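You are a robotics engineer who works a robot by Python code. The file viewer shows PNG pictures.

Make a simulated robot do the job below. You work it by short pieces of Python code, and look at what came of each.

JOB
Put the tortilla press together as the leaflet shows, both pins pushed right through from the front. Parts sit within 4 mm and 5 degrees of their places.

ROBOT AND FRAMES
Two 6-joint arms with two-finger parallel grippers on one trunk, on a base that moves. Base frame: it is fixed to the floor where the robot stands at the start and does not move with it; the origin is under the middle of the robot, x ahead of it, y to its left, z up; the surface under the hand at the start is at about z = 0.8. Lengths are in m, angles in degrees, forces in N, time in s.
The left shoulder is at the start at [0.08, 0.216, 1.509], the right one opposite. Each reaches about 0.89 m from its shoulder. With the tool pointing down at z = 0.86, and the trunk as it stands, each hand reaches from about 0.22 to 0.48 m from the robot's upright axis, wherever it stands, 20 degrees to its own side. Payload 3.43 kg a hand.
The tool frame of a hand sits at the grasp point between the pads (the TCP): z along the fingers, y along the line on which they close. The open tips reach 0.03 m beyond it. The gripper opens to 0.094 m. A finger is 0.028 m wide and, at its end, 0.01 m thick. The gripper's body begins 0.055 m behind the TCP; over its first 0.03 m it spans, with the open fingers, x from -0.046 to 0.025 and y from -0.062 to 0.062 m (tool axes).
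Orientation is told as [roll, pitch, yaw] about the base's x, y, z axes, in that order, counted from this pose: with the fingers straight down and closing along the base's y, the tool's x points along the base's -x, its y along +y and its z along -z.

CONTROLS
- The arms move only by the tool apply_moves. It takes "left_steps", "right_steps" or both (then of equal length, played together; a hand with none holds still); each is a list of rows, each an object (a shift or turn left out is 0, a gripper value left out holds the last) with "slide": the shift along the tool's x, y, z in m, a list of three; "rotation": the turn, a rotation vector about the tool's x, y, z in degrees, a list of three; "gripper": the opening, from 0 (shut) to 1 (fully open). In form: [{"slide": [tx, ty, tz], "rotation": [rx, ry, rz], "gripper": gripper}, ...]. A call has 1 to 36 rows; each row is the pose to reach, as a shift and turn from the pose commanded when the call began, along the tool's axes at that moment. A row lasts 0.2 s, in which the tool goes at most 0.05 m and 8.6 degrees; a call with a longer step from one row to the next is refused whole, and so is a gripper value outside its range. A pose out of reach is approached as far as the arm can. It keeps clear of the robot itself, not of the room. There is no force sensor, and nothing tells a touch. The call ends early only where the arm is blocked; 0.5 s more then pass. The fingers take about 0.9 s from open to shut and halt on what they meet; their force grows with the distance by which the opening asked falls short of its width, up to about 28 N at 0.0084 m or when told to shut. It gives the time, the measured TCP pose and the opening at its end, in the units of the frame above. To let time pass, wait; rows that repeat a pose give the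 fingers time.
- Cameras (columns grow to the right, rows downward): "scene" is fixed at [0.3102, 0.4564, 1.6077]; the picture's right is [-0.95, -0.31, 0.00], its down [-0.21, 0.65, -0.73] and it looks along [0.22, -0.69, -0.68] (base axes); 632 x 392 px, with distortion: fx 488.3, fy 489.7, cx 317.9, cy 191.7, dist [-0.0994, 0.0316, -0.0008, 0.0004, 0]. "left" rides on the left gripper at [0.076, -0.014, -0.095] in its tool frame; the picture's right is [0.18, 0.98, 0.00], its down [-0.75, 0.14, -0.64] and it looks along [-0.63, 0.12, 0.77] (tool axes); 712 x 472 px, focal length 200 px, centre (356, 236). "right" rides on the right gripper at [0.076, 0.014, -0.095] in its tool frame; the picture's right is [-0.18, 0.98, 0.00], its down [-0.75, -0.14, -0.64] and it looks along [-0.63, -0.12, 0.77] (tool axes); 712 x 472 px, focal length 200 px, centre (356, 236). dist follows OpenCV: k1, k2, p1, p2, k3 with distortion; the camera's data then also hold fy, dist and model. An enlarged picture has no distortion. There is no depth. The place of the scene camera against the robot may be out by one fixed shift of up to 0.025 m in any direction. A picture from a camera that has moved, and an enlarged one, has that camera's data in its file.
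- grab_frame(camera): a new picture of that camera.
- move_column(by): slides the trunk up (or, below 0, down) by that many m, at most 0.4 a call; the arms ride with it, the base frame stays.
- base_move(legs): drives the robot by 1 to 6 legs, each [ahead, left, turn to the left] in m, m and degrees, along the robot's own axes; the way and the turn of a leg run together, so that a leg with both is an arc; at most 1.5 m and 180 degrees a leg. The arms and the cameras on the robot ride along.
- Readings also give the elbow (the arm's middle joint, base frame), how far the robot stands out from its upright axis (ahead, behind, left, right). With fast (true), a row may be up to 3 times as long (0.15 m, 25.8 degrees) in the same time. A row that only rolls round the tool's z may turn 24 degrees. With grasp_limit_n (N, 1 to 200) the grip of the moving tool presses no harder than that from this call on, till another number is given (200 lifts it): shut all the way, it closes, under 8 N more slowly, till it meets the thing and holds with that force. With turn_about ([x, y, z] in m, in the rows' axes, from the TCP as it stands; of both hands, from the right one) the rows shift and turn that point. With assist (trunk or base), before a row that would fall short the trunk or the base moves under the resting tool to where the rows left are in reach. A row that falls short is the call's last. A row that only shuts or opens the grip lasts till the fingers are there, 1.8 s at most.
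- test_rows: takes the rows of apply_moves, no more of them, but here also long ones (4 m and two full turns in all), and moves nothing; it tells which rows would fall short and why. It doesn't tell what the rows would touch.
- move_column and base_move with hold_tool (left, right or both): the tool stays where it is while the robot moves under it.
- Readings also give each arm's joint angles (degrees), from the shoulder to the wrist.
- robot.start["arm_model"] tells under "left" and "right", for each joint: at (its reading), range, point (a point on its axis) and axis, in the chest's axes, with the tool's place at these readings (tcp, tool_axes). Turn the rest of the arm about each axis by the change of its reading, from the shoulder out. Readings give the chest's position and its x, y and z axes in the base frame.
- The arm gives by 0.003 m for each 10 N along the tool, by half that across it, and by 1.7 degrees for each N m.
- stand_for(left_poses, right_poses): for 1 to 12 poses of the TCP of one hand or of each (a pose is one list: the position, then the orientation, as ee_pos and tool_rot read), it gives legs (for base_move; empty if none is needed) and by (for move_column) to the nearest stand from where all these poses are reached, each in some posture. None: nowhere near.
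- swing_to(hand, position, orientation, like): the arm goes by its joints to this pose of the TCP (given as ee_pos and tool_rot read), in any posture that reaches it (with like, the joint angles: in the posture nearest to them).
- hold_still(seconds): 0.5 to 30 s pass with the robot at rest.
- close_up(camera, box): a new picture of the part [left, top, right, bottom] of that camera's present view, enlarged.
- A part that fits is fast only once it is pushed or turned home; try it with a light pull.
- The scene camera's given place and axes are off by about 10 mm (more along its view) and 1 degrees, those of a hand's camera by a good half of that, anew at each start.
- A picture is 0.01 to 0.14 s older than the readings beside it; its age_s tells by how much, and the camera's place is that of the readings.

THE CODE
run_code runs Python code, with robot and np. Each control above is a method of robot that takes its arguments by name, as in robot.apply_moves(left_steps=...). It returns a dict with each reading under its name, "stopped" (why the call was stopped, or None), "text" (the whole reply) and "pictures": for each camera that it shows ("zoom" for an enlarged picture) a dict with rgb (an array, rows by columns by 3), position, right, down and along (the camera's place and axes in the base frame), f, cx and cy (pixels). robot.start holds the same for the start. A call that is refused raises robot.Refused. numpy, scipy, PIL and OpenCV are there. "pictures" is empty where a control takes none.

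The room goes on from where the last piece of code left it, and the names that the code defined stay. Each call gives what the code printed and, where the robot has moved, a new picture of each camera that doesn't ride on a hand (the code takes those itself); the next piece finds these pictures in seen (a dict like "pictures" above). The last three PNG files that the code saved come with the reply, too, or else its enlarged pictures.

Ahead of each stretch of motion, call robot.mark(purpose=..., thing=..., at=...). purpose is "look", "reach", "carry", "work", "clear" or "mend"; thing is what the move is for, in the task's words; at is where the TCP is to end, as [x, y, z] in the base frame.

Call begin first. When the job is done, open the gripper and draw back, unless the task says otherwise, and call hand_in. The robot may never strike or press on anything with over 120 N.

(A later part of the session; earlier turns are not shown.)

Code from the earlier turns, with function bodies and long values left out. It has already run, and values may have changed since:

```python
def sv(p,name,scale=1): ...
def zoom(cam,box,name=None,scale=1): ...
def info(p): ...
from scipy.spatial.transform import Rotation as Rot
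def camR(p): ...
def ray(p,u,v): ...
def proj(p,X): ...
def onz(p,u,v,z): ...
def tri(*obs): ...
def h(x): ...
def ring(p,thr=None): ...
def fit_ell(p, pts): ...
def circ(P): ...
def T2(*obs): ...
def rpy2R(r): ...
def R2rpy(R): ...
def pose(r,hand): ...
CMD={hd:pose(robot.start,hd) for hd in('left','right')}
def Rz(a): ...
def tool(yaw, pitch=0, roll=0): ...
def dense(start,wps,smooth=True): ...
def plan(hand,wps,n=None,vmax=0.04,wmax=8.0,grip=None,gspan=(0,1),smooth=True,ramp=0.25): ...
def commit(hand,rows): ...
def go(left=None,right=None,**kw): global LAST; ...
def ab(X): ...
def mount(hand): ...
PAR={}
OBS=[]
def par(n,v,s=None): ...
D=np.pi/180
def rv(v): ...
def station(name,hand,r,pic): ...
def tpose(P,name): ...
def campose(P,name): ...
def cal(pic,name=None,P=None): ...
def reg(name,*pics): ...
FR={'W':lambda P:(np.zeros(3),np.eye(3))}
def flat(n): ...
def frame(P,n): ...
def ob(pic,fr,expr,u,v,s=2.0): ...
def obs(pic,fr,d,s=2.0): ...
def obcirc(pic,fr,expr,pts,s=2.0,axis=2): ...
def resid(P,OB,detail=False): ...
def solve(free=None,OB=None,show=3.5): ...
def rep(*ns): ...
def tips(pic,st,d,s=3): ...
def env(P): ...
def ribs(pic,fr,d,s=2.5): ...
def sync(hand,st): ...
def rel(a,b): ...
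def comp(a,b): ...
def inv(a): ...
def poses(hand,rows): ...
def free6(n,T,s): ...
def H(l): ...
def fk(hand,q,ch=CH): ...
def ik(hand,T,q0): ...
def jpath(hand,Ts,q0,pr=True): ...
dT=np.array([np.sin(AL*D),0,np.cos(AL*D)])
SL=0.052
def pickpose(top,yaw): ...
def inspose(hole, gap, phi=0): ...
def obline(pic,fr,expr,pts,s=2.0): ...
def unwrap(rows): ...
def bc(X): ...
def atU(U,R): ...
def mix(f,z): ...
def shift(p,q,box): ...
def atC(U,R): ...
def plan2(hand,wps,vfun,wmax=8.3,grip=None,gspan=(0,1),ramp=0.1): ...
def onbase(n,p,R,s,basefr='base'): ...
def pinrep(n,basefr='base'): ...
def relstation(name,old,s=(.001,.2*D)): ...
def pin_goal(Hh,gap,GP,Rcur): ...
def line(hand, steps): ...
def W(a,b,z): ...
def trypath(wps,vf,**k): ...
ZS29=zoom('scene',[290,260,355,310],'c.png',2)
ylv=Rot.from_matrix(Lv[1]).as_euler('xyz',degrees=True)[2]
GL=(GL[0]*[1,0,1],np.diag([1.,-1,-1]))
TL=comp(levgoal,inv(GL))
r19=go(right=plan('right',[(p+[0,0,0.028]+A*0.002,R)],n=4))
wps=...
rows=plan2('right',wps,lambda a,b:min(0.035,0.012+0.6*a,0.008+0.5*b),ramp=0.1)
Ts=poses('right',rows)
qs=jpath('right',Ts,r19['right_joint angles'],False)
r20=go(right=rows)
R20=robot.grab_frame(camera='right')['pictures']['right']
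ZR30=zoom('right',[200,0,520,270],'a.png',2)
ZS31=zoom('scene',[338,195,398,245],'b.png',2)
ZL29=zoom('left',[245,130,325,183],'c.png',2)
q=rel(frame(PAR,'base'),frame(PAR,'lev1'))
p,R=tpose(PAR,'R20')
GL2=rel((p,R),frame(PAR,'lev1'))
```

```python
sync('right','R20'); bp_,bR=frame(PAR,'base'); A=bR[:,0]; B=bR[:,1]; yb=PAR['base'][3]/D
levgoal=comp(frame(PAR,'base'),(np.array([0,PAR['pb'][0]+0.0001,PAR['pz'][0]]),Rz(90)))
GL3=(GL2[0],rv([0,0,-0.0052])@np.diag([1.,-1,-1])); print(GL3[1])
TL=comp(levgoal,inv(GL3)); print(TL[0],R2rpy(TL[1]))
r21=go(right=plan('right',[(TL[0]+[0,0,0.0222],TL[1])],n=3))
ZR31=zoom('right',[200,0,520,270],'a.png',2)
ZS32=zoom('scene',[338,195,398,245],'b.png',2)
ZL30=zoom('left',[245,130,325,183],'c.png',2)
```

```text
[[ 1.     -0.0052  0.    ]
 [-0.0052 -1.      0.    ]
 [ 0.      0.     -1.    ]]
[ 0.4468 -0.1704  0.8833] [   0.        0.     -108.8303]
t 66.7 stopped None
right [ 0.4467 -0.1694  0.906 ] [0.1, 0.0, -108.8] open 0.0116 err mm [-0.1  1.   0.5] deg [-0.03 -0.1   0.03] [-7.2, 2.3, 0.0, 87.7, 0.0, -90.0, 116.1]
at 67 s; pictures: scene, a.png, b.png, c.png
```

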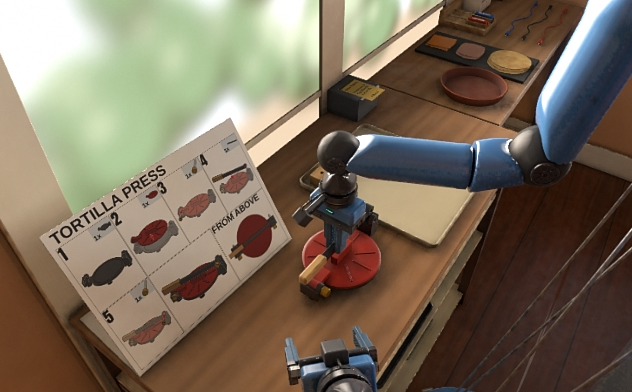

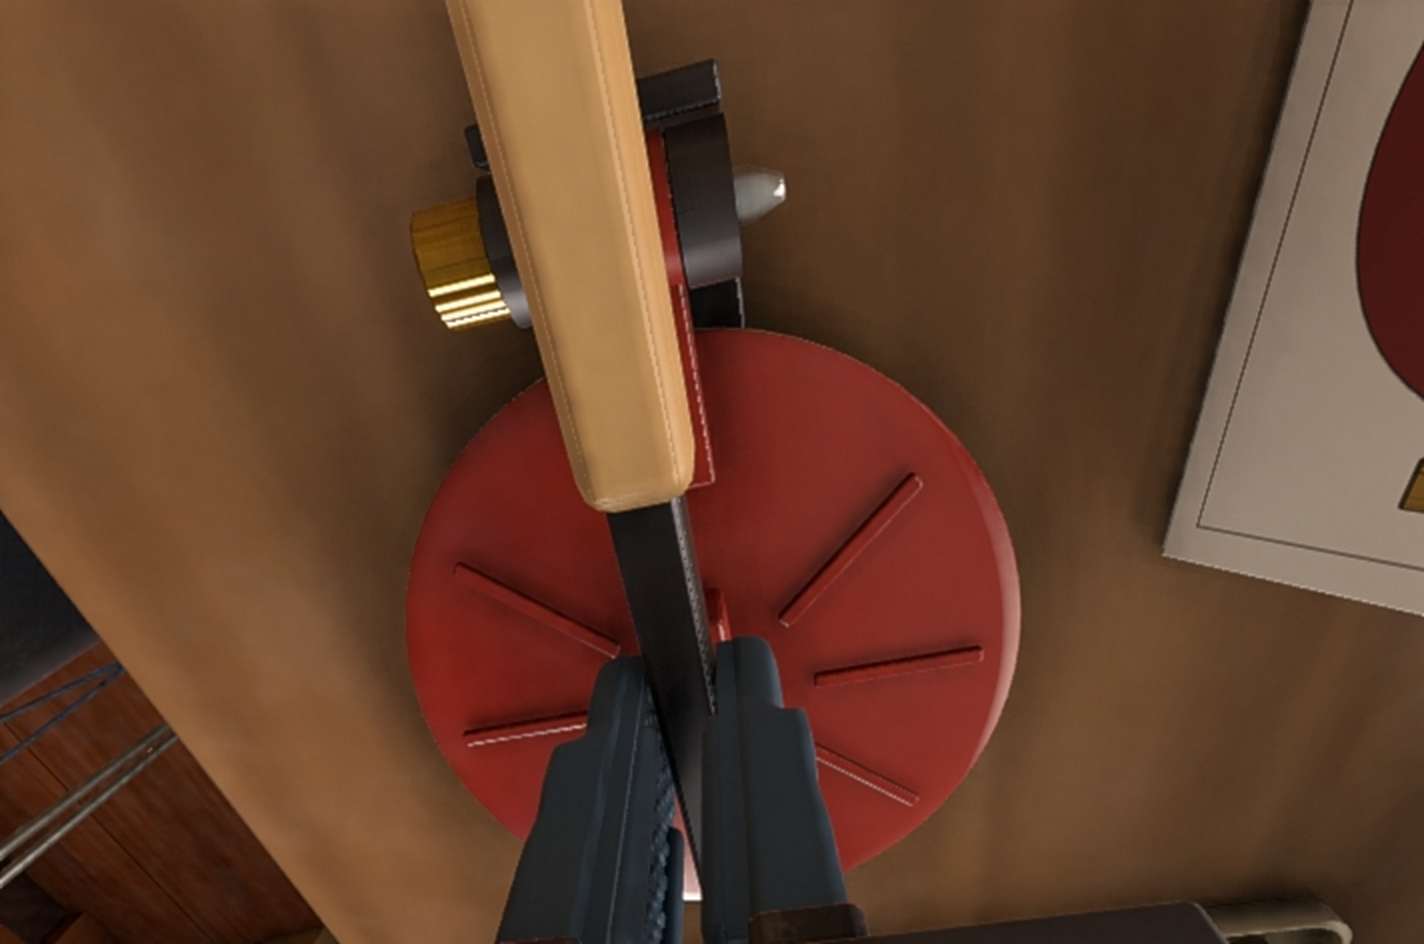

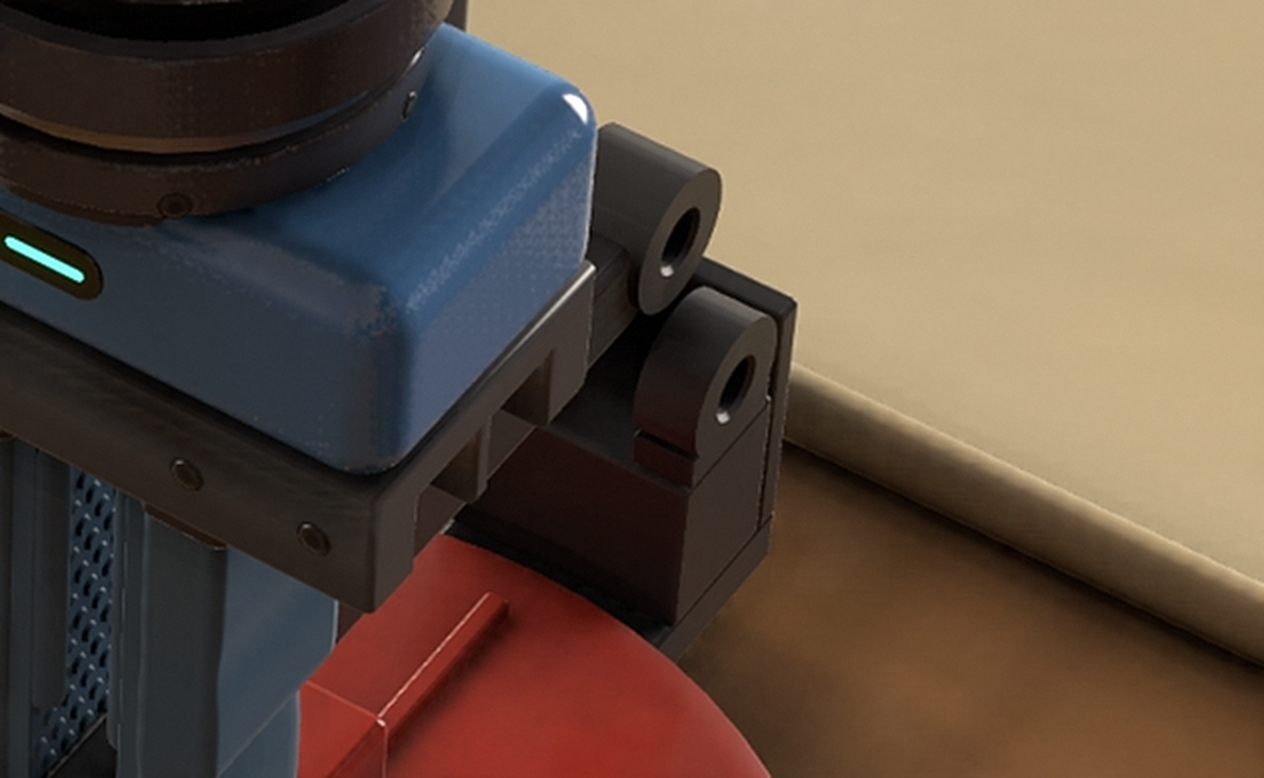

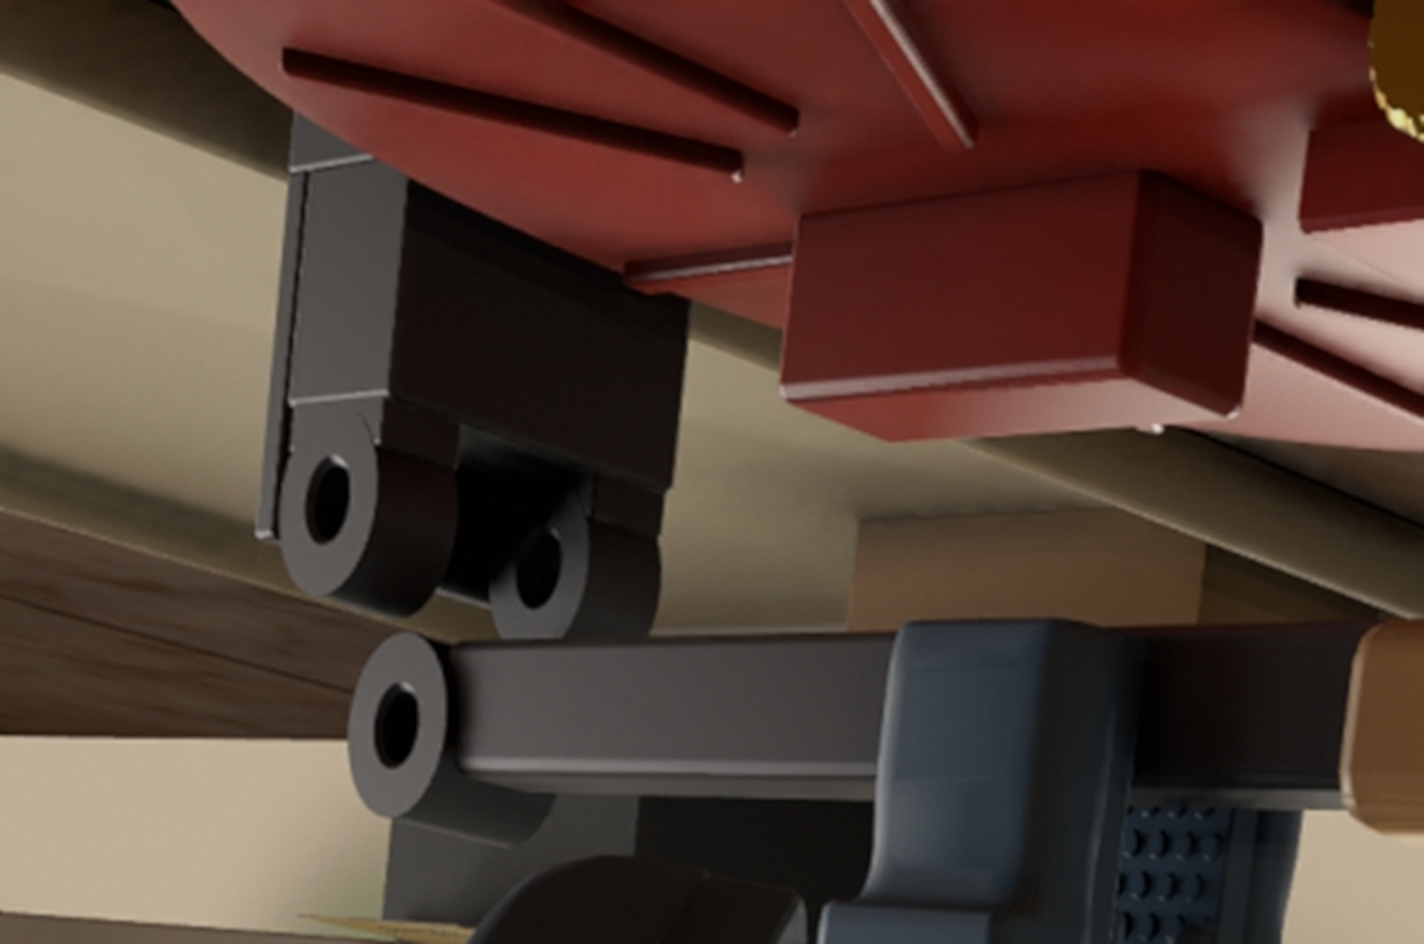

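```python
station('R21','right',r21,ZR31); reg('R21',ZR31); relstation('L21','L20',(.0003,.1*D)); reg('L21',ZL30); reg('S',ZS32); n0=len(OBS)
par('G4',np.zeros(6),[.00005]*3+[.05*D]*3); FR['lev2']=lambda P:comp(comp(tpose(P,'R21'),GL2),(P['G4'][:3],rv(P['G4'][3:])))
ribs(ZR31,'lid5',{'o45':(456,572),'i45':(617,651),'o90':(466,739),'o-45':(917,479),'i-45':(783,620),'o-90':(982,654),'i-90':(815,681),'o-135':(914,800)})
obs(ZR31,'lid5',{'ax0,-ew,jz':(714,483)},3); obs(ZR31,'base',{'w,bl,zw':(716,60)},3); obs(ZR31,'W',{'lf1':(1197,525)})
obs(ZL30,'base',{'-w2,pb,pz':(328,499),'g2,pb,pz':(538,567),'-w2,bp,zp':(256,539),'-w2,bp,zq':(289,171),'-w2,pin_,pt':(386,396)},2); ribs(ZL30,'lid5',{'i135':(737,178)},4)
obs(ZS32,'lev2',{'0,lw,0':(680,241)}); obs(ZL30,'lev2',{'0,lw,0':(397,725)})
obcirc(ZL30,'lev2','0,lw,0,lr',H([(349,735),(361,675),(405,633),(440,665),(446,720),(433,780),(395,818),(363,797)]),axis=1)
obs(ZS32,'R21',{'sx,-y2,sz':(314,538),'sx,-y1,sz':(186,474)})
solve(['st_R21','st_L21','G4'],OBS[n0:],show=2)
q=rel(frame(PAR,'base'),frame(PAR,'lev2')); print('lever in base',q[0]*1e3,Rot.from_matrix(q[1]@Rz(-90)).as_rotvec(degrees=True))
p,R=tpose(PAR,'R21'); print('cmd-est',(CMD['right'][0]-p)*1e3, Rot.from_matrix(CMD['right'][1]@R.T).as_rotvec(degrees=True))
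print('direct',(tri((cal(ZS32),h(680),h(241)),(cal(ZL30),h(397),h(725)))[0]-tri((cal(ZS32),h(736),h(386)),(cal(ZL30),h(328),h(499)))[0])@bR*1e3,'want a',(PAR['w2']-PAR['lw'])*1e3)
```

```text
rms px(2x) 1.3446463091802805
  big L21 base -w2,pin_,pt [3.2 4.2]
lever in base [ -0.163  -99.0653  60.9939] [-0.1287  0.3505  0.011 ]
cmd-est [-0.0817 -0.8998 -0.9321] [ 0.0604  0.0435 -0.0114]
direct [10.0634  1.6178 23.5764] want a [10.5327]
at 67 s; pictures: none, as the robot has not moved
```

```python
p,R=CMD['right']
d=A*0.00025-B*0.0009
r22=go(right=plan('right',[(p+d+[0,0,-0.010],R),(p+d+[0,0,-0.0235],R)],n=6))
ZR32=zoom('right',[200,0,520,270],'a.png',2)
ZS33=zoom('scene',[338,195,398,245],'b.png',2)
ZL31=zoom('left',[245,130,325,183],'c.png',2)
```

```text
t 68.1 stopped None
right [ 0.4479 -0.1711  0.8817] [0.0, 0.1, -108.9] open 0.0116 err mm [ 1.2  0.2 -0.3] deg [ 0.09 -0.03 -0.07] [-7.0, 3.1, 0.0, 82.6, 0.0, -85.7, 116.0]
at 68 s; pictures: scene, a.png, b.png, c.png
```

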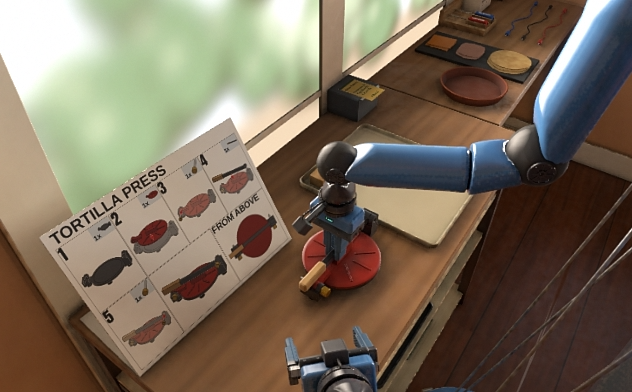

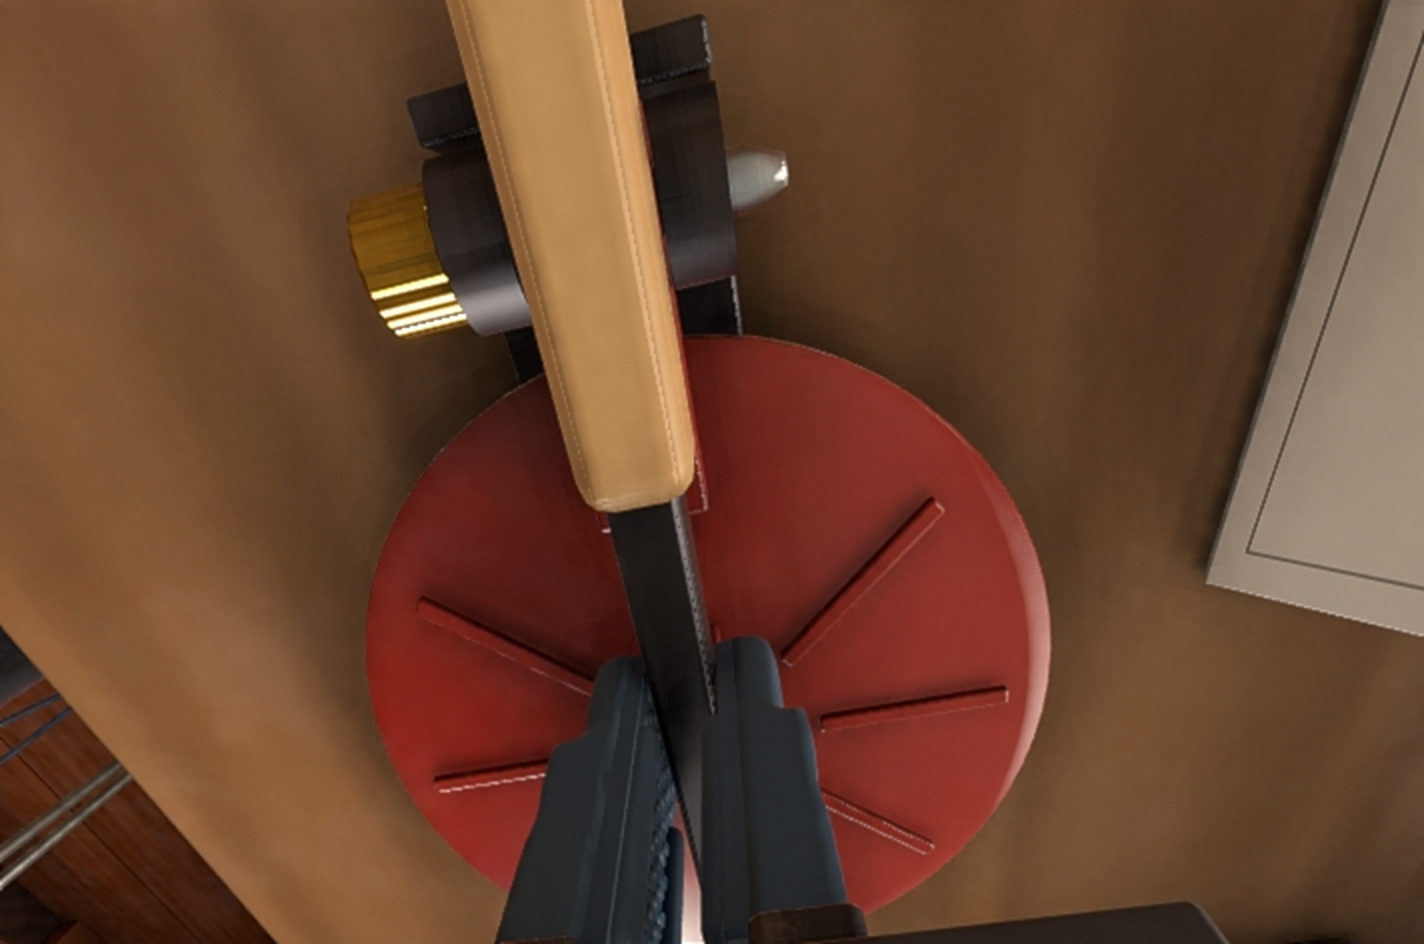

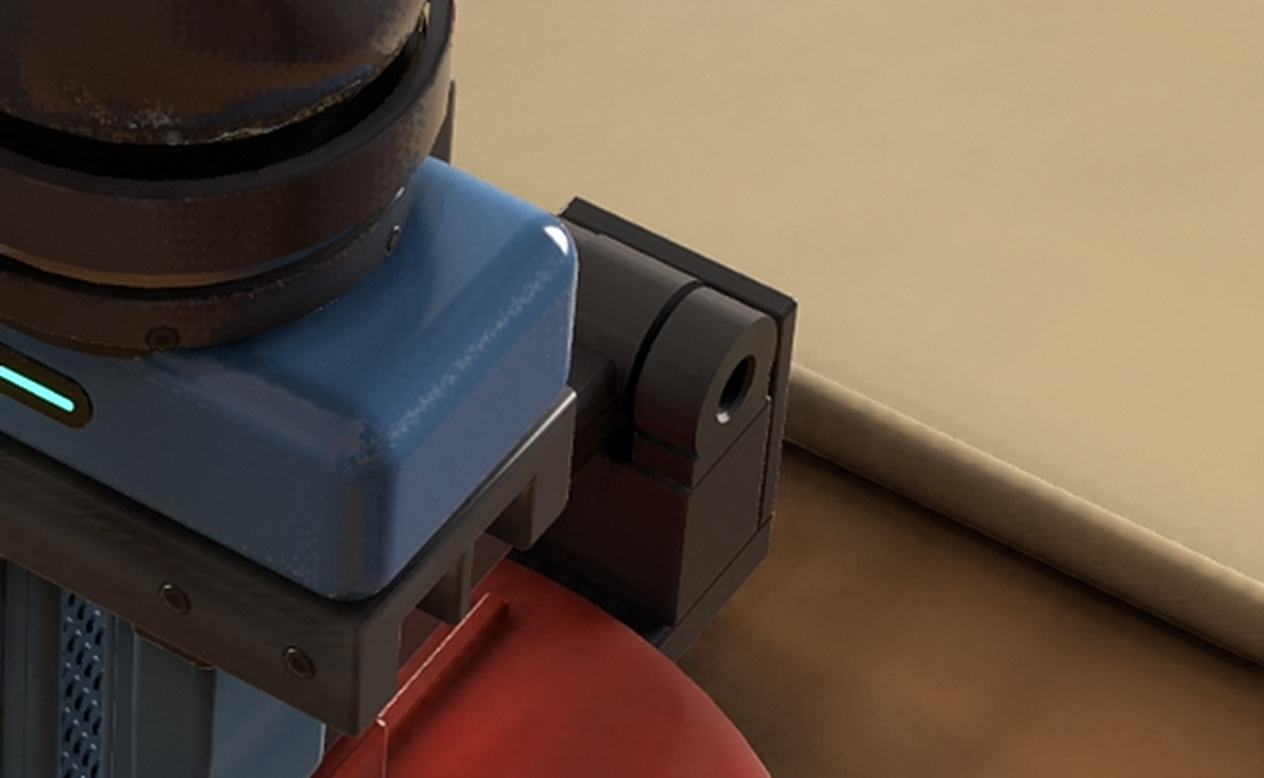

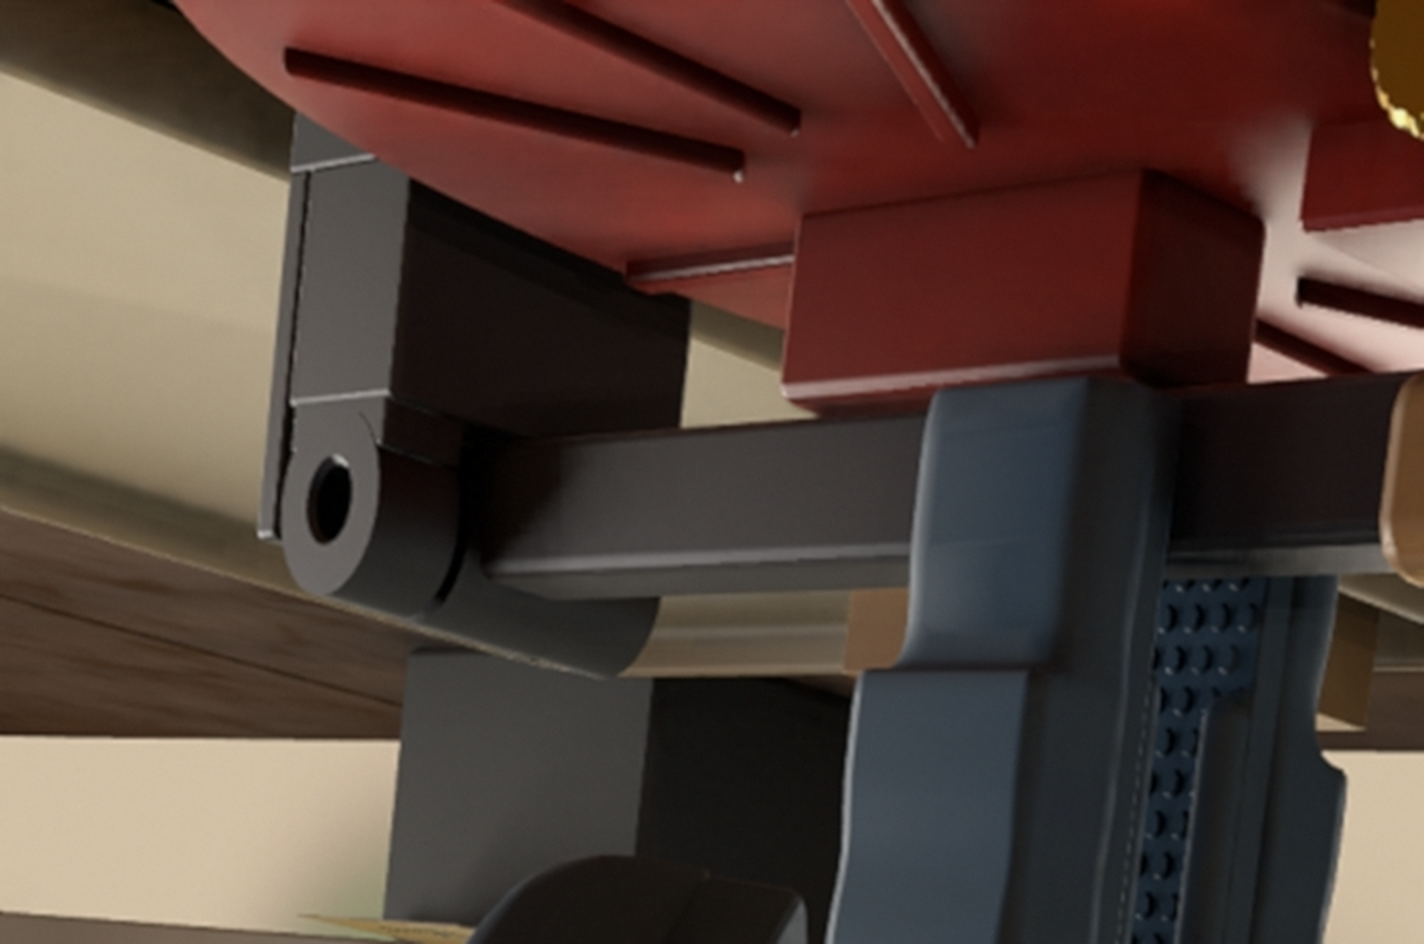

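```python
p,R=CMD['right']
robot.mark(purpose='clear',thing='lever',at=(p+[0,0,0.04]).round(4).tolist())
r_=go(right=[{'slide':[0,0,0],'rotation':[0,0,0],'gripper':0.30}])
YP=-28; TP=pickpose(PAR['pinB'],YP); pre=(TP[0]-0.030*TP[1][:,2]+[0,0,0.008],TP[1])
wps=[(p+[0,0,0.032],R),(p+[0.01,-0.06,0.062],tool(-88,10)),(pre[0]+[-0.02,0.055,0.03],tool(-40,37)),pre]
rows=plan2('right',wps,lambda a,b:min(0.04,0.012+0.6*a,0.01+0.5*b),grip=0.37,ramp=0.08)
Ts=poses('right',rows); qs=jpath('right',Ts,r22['right_joint angles'],False)
for T_,q in zip(Ts,qs): print('tip',bc(T_[0]+T_[1]@[.014,0,.03]).round(3),'cam',bc(T_[0]+T_[1]@[.09,.014,-.095]).round(3),q.round(0))
t=robot.test_rows(right_steps=rows)['text']; print(t)
if t.startswith('every'):
    robot.mark(purpose='reach',thing='second pin',at=TP[0].round(4).tolist())
    r23=go(right=rows)
    ZR33=zoom('right',[255,70,475,216],'a.png',2)
    ZS34=zoom('scene',[290,195,395,305],'b.png',2)
    ZL32=zoom('left',[245,130,345,196],'c.png',2)
```

```text
t 69.2 stopped None
right [ 0.4479 -0.1708  0.8817] [0.0, 0.1, -108.9] open 0.0287 err mm [ 1.2  0.5 -0.3] deg [ 0.09 -0.03 -0.07] [-7.1, 3.0, 0.0, 82.6, 0.0, -85.6, 116.1]
tip [0.001 0.035 0.033] cam [0.015 0.111 0.158] [ -7.   3.   0.  84.   0. -87. 116.]
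tip [0.001 0.035 0.052] cam [0.015 0.111 0.177] [ -7.   2.   0.  88.   0. -90. 116.]
tip [0.003 0.028 0.071] cam [0.009 0.11  0.193] [ -7.   2.   0.  91.  -2. -94. 111.]
tip [0.012 0.006 0.083] cam [0.007 0.096 0.2  ] [ -6.   3.   0.  93.  -6. -97. 102.]
tip [ 0.024 -0.02   0.088] cam [0.006 0.075 0.199] [ -3.   3.   0.  93.  -9. -97.  92.]
tip [ 0.035 -0.042  0.087] cam [0.002 0.055 0.192] [ -2.   2.   0.  94. -13. -94.  83.]
tip [ 0.048 -0.066  0.086] cam [-0.003  0.032  0.185] [  0.   1.   0.  95. -16. -89.  75.]
tip [ 0.06  -0.09   0.086] cam [-0.006  0.005  0.176] [  3.  -1.   0.  95. -18. -84.  67.]
tip [ 0.074 -0.114  0.084] cam [-0.007 -0.024  0.167] [  6.  -2.   0.  95. -19. -78.  58.]
tip [ 0.089 -0.139  0.083] cam [-0.007 -0.056  0.157] [ 10.  -3.   0.  95. -19. -71.  48.]
tip [ 0.105 -0.165  0.082] cam [-0.004 -0.089  0.146] [ 14.  -3.   0.  94. -18. -63.  38.]
tip [ 0.122 -0.19   0.08 ] cam [ 0.002 -0.125  0.135] [ 19.  -3.   0.  92. -15. -56.  27.]
tip [ 0.141 -0.213  0.071] cam [ 0.011 -0.161  0.117] [ 25.  -2.   0.  87.  -9. -46.  14.]
tip [ 0.155 -0.228  0.06 ] cam [ 0.02  -0.184  0.099] [ 28.  -0.   0.  82.  -3. -39.   4.]
tip [ 0.163 -0.237  0.053] cam [ 0.026 -0.198  0.088] [ 30.   1.   0.  79.   2. -35.  -3.]
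tip [ 0.166 -0.239  0.051] cam [ 0.028 -0.202  0.085] [ 31.   2.   0.  78.   4. -34.  -5.]
every row is in reach
t 73.1 stopped None
right [ 0.5097 -0.4641  0.906 ] [-0.1, -45.1, -27.9] open 0.0346 err mm [-0.7  1.  -0.3] deg [-0.11 -0.05  0.03] [30.7, 1.6, 0.0, 77.5, 3.3, -34.2, -4.8]
at 73 s; pictures: scene, a.png, b.png, c.png
```

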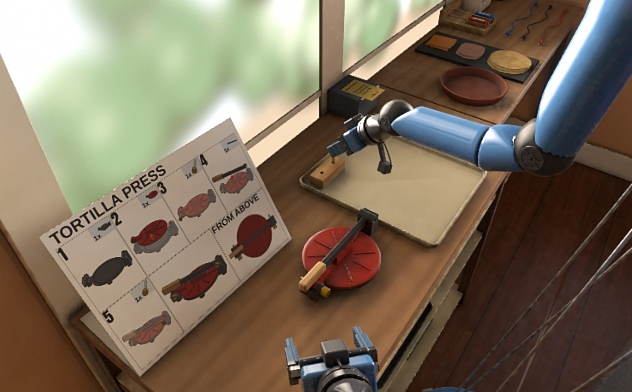

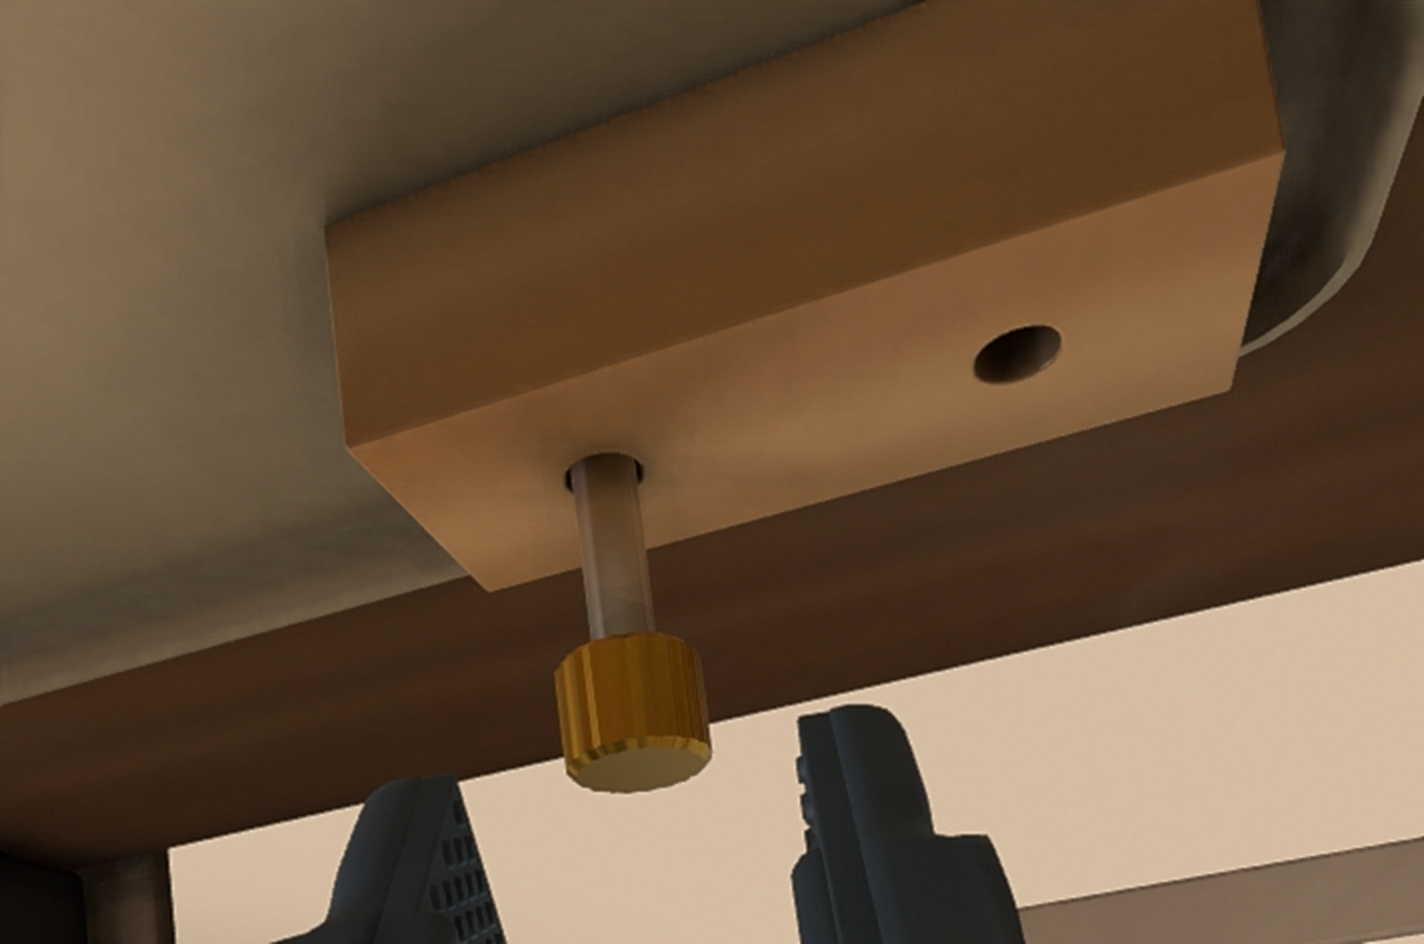

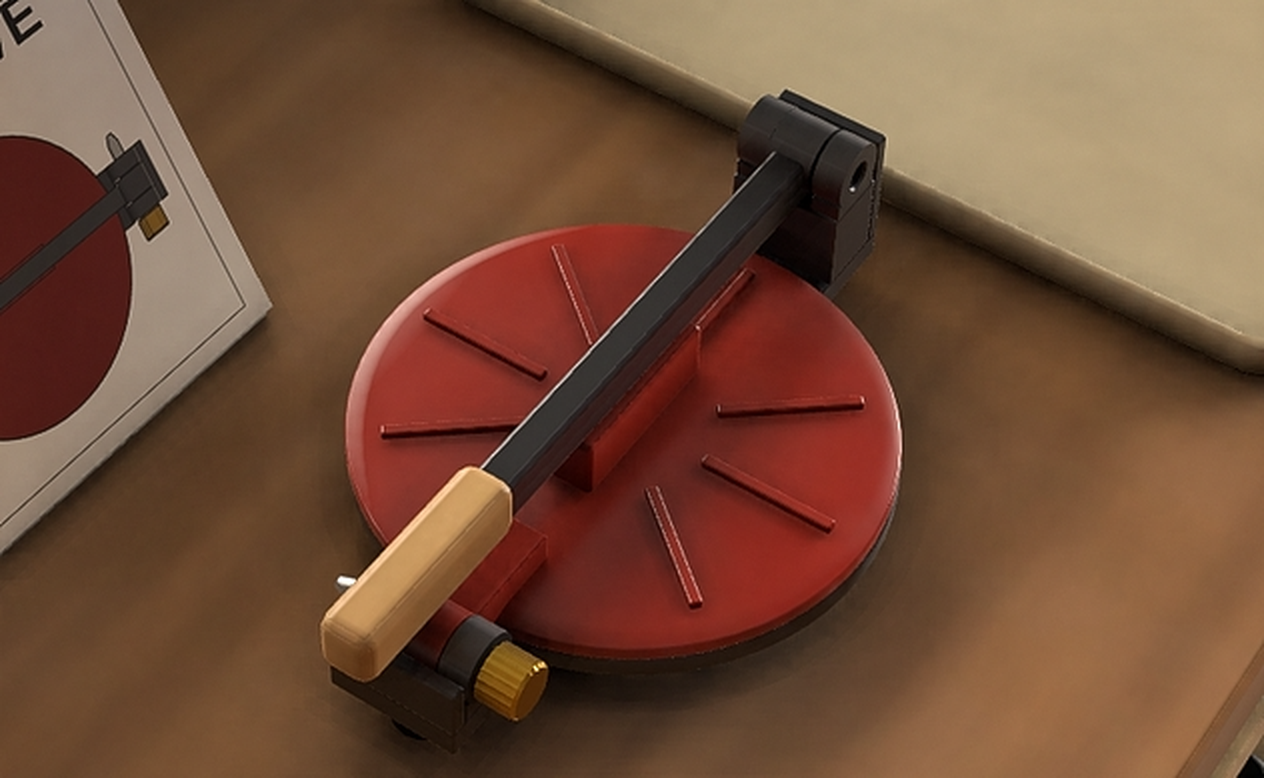

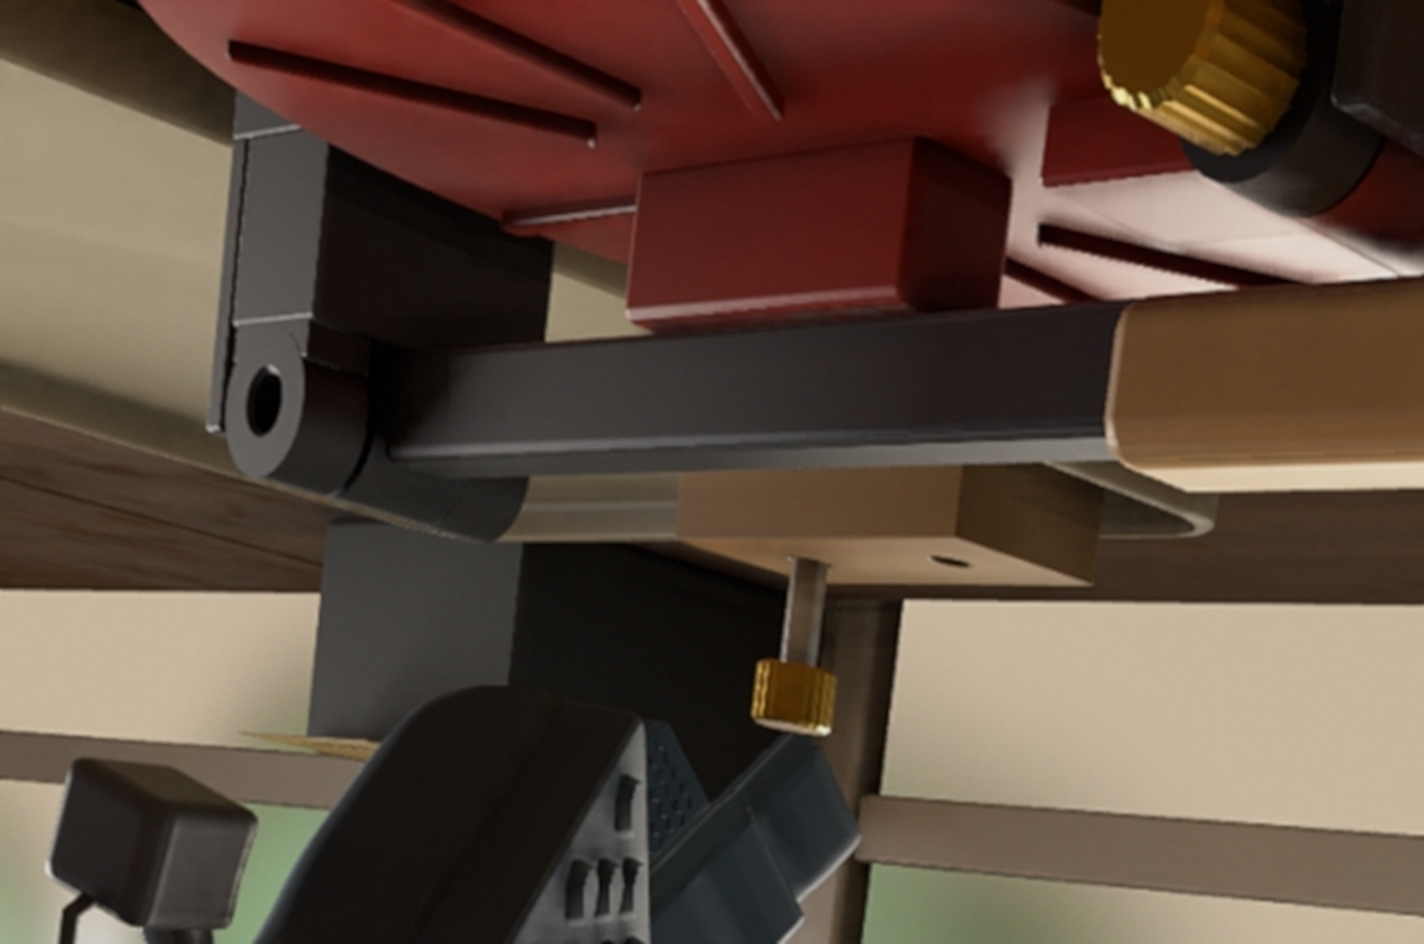

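```python
station('R23','right',r23,ZR33); reg('R23',ZR33); reg('L20',ZL32); reg('S',ZS34); n0=len(OBS)
obs(ZR33,'blk',{'-ka,-kb,kh':(325,226),'-ka,-kb,0':(346,447),'-ka,kb,0':(1285,151),'ka,kb,0':(1230,391),'ka,-kb,0':(491,592),'0,kp,0':(1018,354),'0,-kp,0':(604,476)})
obs(ZR33,'W',{'pinB':(640,770)},3)
solve(['st_R23'],OBS[n0:],show=2)
p,R=tpose(PAR,'R23'); print('cmd-est',(CMD['right'][0]-p)*1e3, Rot.from_matrix(CMD['right'][1]@R.T).as_rotvec(degrees=True))
sync('right','R23')
H2=bp_+bR@np.array([-PAR['w2'][0],PAR['pb'][0],PAR['pz'][0]])
UT=np.array([.0138,0,.0295])-0.011*dT; TP=pickpose(PAR['pinB'],YP)
def carryB(p,R,phi=0,lift=0.04):
    U0=p+R@UT; U1=H2-A*0.061; Rf=rv(A*phi*D)@tool(yb,45,-180)
    return [(p+[0,0,lift],R),atU(W(0.15,-0.225,0.100),tool(YP,45,-20)),atU(W(0.03,-0.17,0.108),tool(-23,45,-100)),atU(W(-0.068,-0.108,0.07),rv(A*phi*D)@tool(yb,45,-168)),atU(U1,Rf)]
save=CMD['right']
for phi in(0,-15):
    wps=carryB(*TP,phi); Tin=(wps[-1][0]+A*0.048,wps[-1][1])
    CMD['right']=TP; rw=plan2('right',wps,lambda a,b:min(0.03,0.005+0.35*a,0.008+0.5*b),ramp=0.06); Ts=poses('right',rw); CMD['right']=save
    qs=jpath('right',Ts,r23['right_joint angles'],False)
    if phi==0:
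        for T_,q in zip(Ts,qs): print('tip',bc(T_[0]+T_[1]@(UT+SL*dT)).round(3),'cam',bc(T_[0]+T_[1]@[.085,.014,-.095]).round(3),q.round(0))
    allT=[TP]+Ts+[Tin]; rws=unwrap([{'slide':(R.T@(a-p)).tolist(),'rotation':Rot.from_matrix(R.T@b).as_rotvec(degrees=True).tolist()} for a,b in allT])
    print(phi,len(rws),robot.test_rows(right_steps=rws[-36:])['text'])
```

```text
rms px(2x) 0.8988321251893775
cmd-est [-0.0005 -1.0668  0.3929] [ 0.1367 -0.0325 -0.0354]
tip [ 0.186 -0.243 -0.017] cam [ 0.052 -0.206  0.061] [ 31.   7.   0.  66.   4. -28.  -6.]
tip [ 0.186 -0.243 -0.011] cam [ 0.052 -0.206  0.067] [ 31.   7.   0.  68.   4. -29.  -6.]
tip [ 0.186 -0.243 -0.002] cam [ 0.052 -0.206  0.077] [ 31.   6.   0.  70.   4. -31.  -5.]
tip [ 0.186 -0.243  0.012] cam [ 0.052 -0.206  0.09 ] [ 31.   5.   0.  74.   4. -34.  -5.]
tip [ 0.183 -0.244  0.03 ] cam [ 0.048 -0.21   0.108] [ 31.   4.   0.  79.   3. -38.  -8.]
tip [ 0.166 -0.241  0.044] cam [ 0.029 -0.213  0.121] [ 30.   0.   0.  85.   2. -41. -15.]
tip [ 0.149 -0.238  0.05 ] cam [ 0.01  -0.216  0.127] [ 29.  -3.   0.  90.   1. -42. -22.]
tip [ 0.136 -0.236  0.052] cam [-0.003 -0.222  0.129] [ 28.  -5.   0.  92.   1. -42. -30.]
tip [ 0.125 -0.235  0.055] cam [-0.014 -0.228  0.133] [ 28.  -8.   0.  94.   1. -41. -37.]
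tip [ 0.115 -0.234  0.058] cam [-0.024 -0.234  0.137] [ 27. -10.   0.  96.   1. -41. -45.]
tip [ 0.106 -0.233  0.062] cam [-0.032 -0.24   0.143] [ 27. -12.   0.  98.   1. -41. -53.]
tip [ 0.097 -0.231  0.066] cam [-0.039 -0.244  0.149] [ 26. -14.   0. 100.   1. -41. -61.]
tip [ 0.088 -0.228  0.07 ] cam [-0.044 -0.247  0.157] [ 26. -16.   0. 102.   1. -41. -69.]
tip [ 0.081 -0.225  0.074] cam [-0.049 -0.249  0.164] [ 25. -18.   0. 103.   1. -40. -77.]
tip [ 0.073 -0.221  0.078] cam [-0.053 -0.249  0.173] [ 24. -19.   0. 105.   1. -40. -85.]
tip [ 0.066 -0.215  0.082] cam [-0.056 -0.248  0.181] [ 24. -21.   0. 106.   0. -40. -92.]
tip [ 0.058 -0.209  0.086] cam [-0.058 -0.244  0.19 ] [ 23. -23.   0. 108.  -0. -39. -99.]
tip [ 0.05  -0.201  0.09 ] cam [-0.062 -0.238  0.198] [  21.  -25.    0.  109.   -1.  -38. -106.]
tip [ 0.042 -0.192  0.092] cam [-0.066 -0.23   0.204] [  20.  -27.    0.  109.   -3.  -37. -112.]
tip [ 0.033 -0.182  0.093] cam [-0.07  -0.22   0.209] [  18.  -29.    0.  110.   -4.  -36. -117.]
tip [ 0.025 -0.171  0.093] cam [-0.074 -0.208  0.213] [  16.  -31.    0.  110.   -7.  -34. -122.]
tip [ 0.015 -0.159  0.091] cam [-0.079 -0.194  0.214] [  13.  -32.    0.  110.   -9.  -33. -126.]
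tip [ 0.006 -0.147  0.087] cam [-0.084 -0.18   0.214] [  10.  -34.    0.  109.  -13.  -31. -129.]
tip [-0.003 -0.135  0.082] cam [-0.089 -0.165  0.213] [   7.  -35.    0.  108.  -17.  -30. -131.]
tip [-0.011 -0.123  0.075] cam [-0.095 -0.149  0.209] [   4.  -35.    0.  107.  -22.  -29. -133.]
tip [-0.019 -0.112  0.065] cam [-0.1   -0.132  0.201] [   0.  -36.    0.  105.  -28.  -29. -133.]
tip [-0.024 -0.104  0.049] cam [-0.104 -0.121  0.186] [  -3.  -35.    0.  102.  -33.  -28. -131.]
tip [-0.027 -0.101  0.04 ] cam [-0.105 -0.115  0.178] [  -4.  -35.    0.  100.  -36.  -27. -130.]
tip [-0.027 -0.1    0.038] cam [-0.106 -0.114  0.176] [  -4.  -34.    0.   99.  -37.  -27. -129.]
0 31 right hand would fall short: row 19, 20, 21, 22, 23, 24, 25, 26, 27, 28, 29, 30 (row 19: the arm would meet the robot's body; short by 0.01 m and 6.0 degrees; another posture of the arm reaches the last pose; with assist the robot looks for a place from which the rows are in reach)
-15 33 every row is in reach
at 73 s; pictures: scene
```

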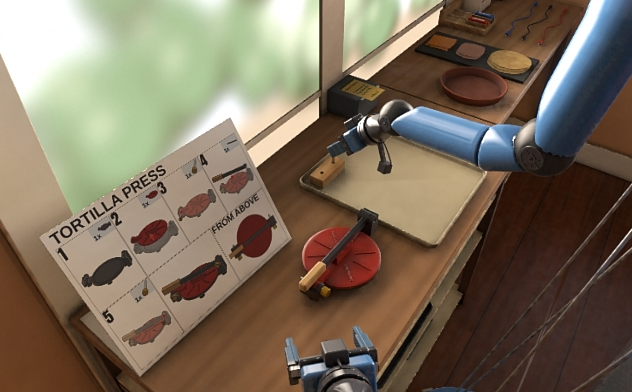

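```python
rows=plan('right',[(TP[0]-0.0005*TP[1][:,1],TP[1])],n=6,grip=0.32)
rows+= [dict(rows[-1],gripper=0.0),dict(rows[-1],gripper=0.0)]
r24=go(right=rows)
ZR34=zoom('right',[255,90,475,236],'a.png',2)
ZL33=zoom('left',[285,155,345,195],'c.png',2)
```

```text
t 75.5 stopped None
right [ 0.5297 -0.4741  0.8775] [-0.2, -44.9, -27.9] open 0.0165 err mm [0.8 1.4 0.5] deg [-0.08  0.15 -0.04] [30.7, 7.3, 0.0, 65.1, 3.9, -27.5, -5.5]
at 76 s; pictures: scene, a.png, c.png
```

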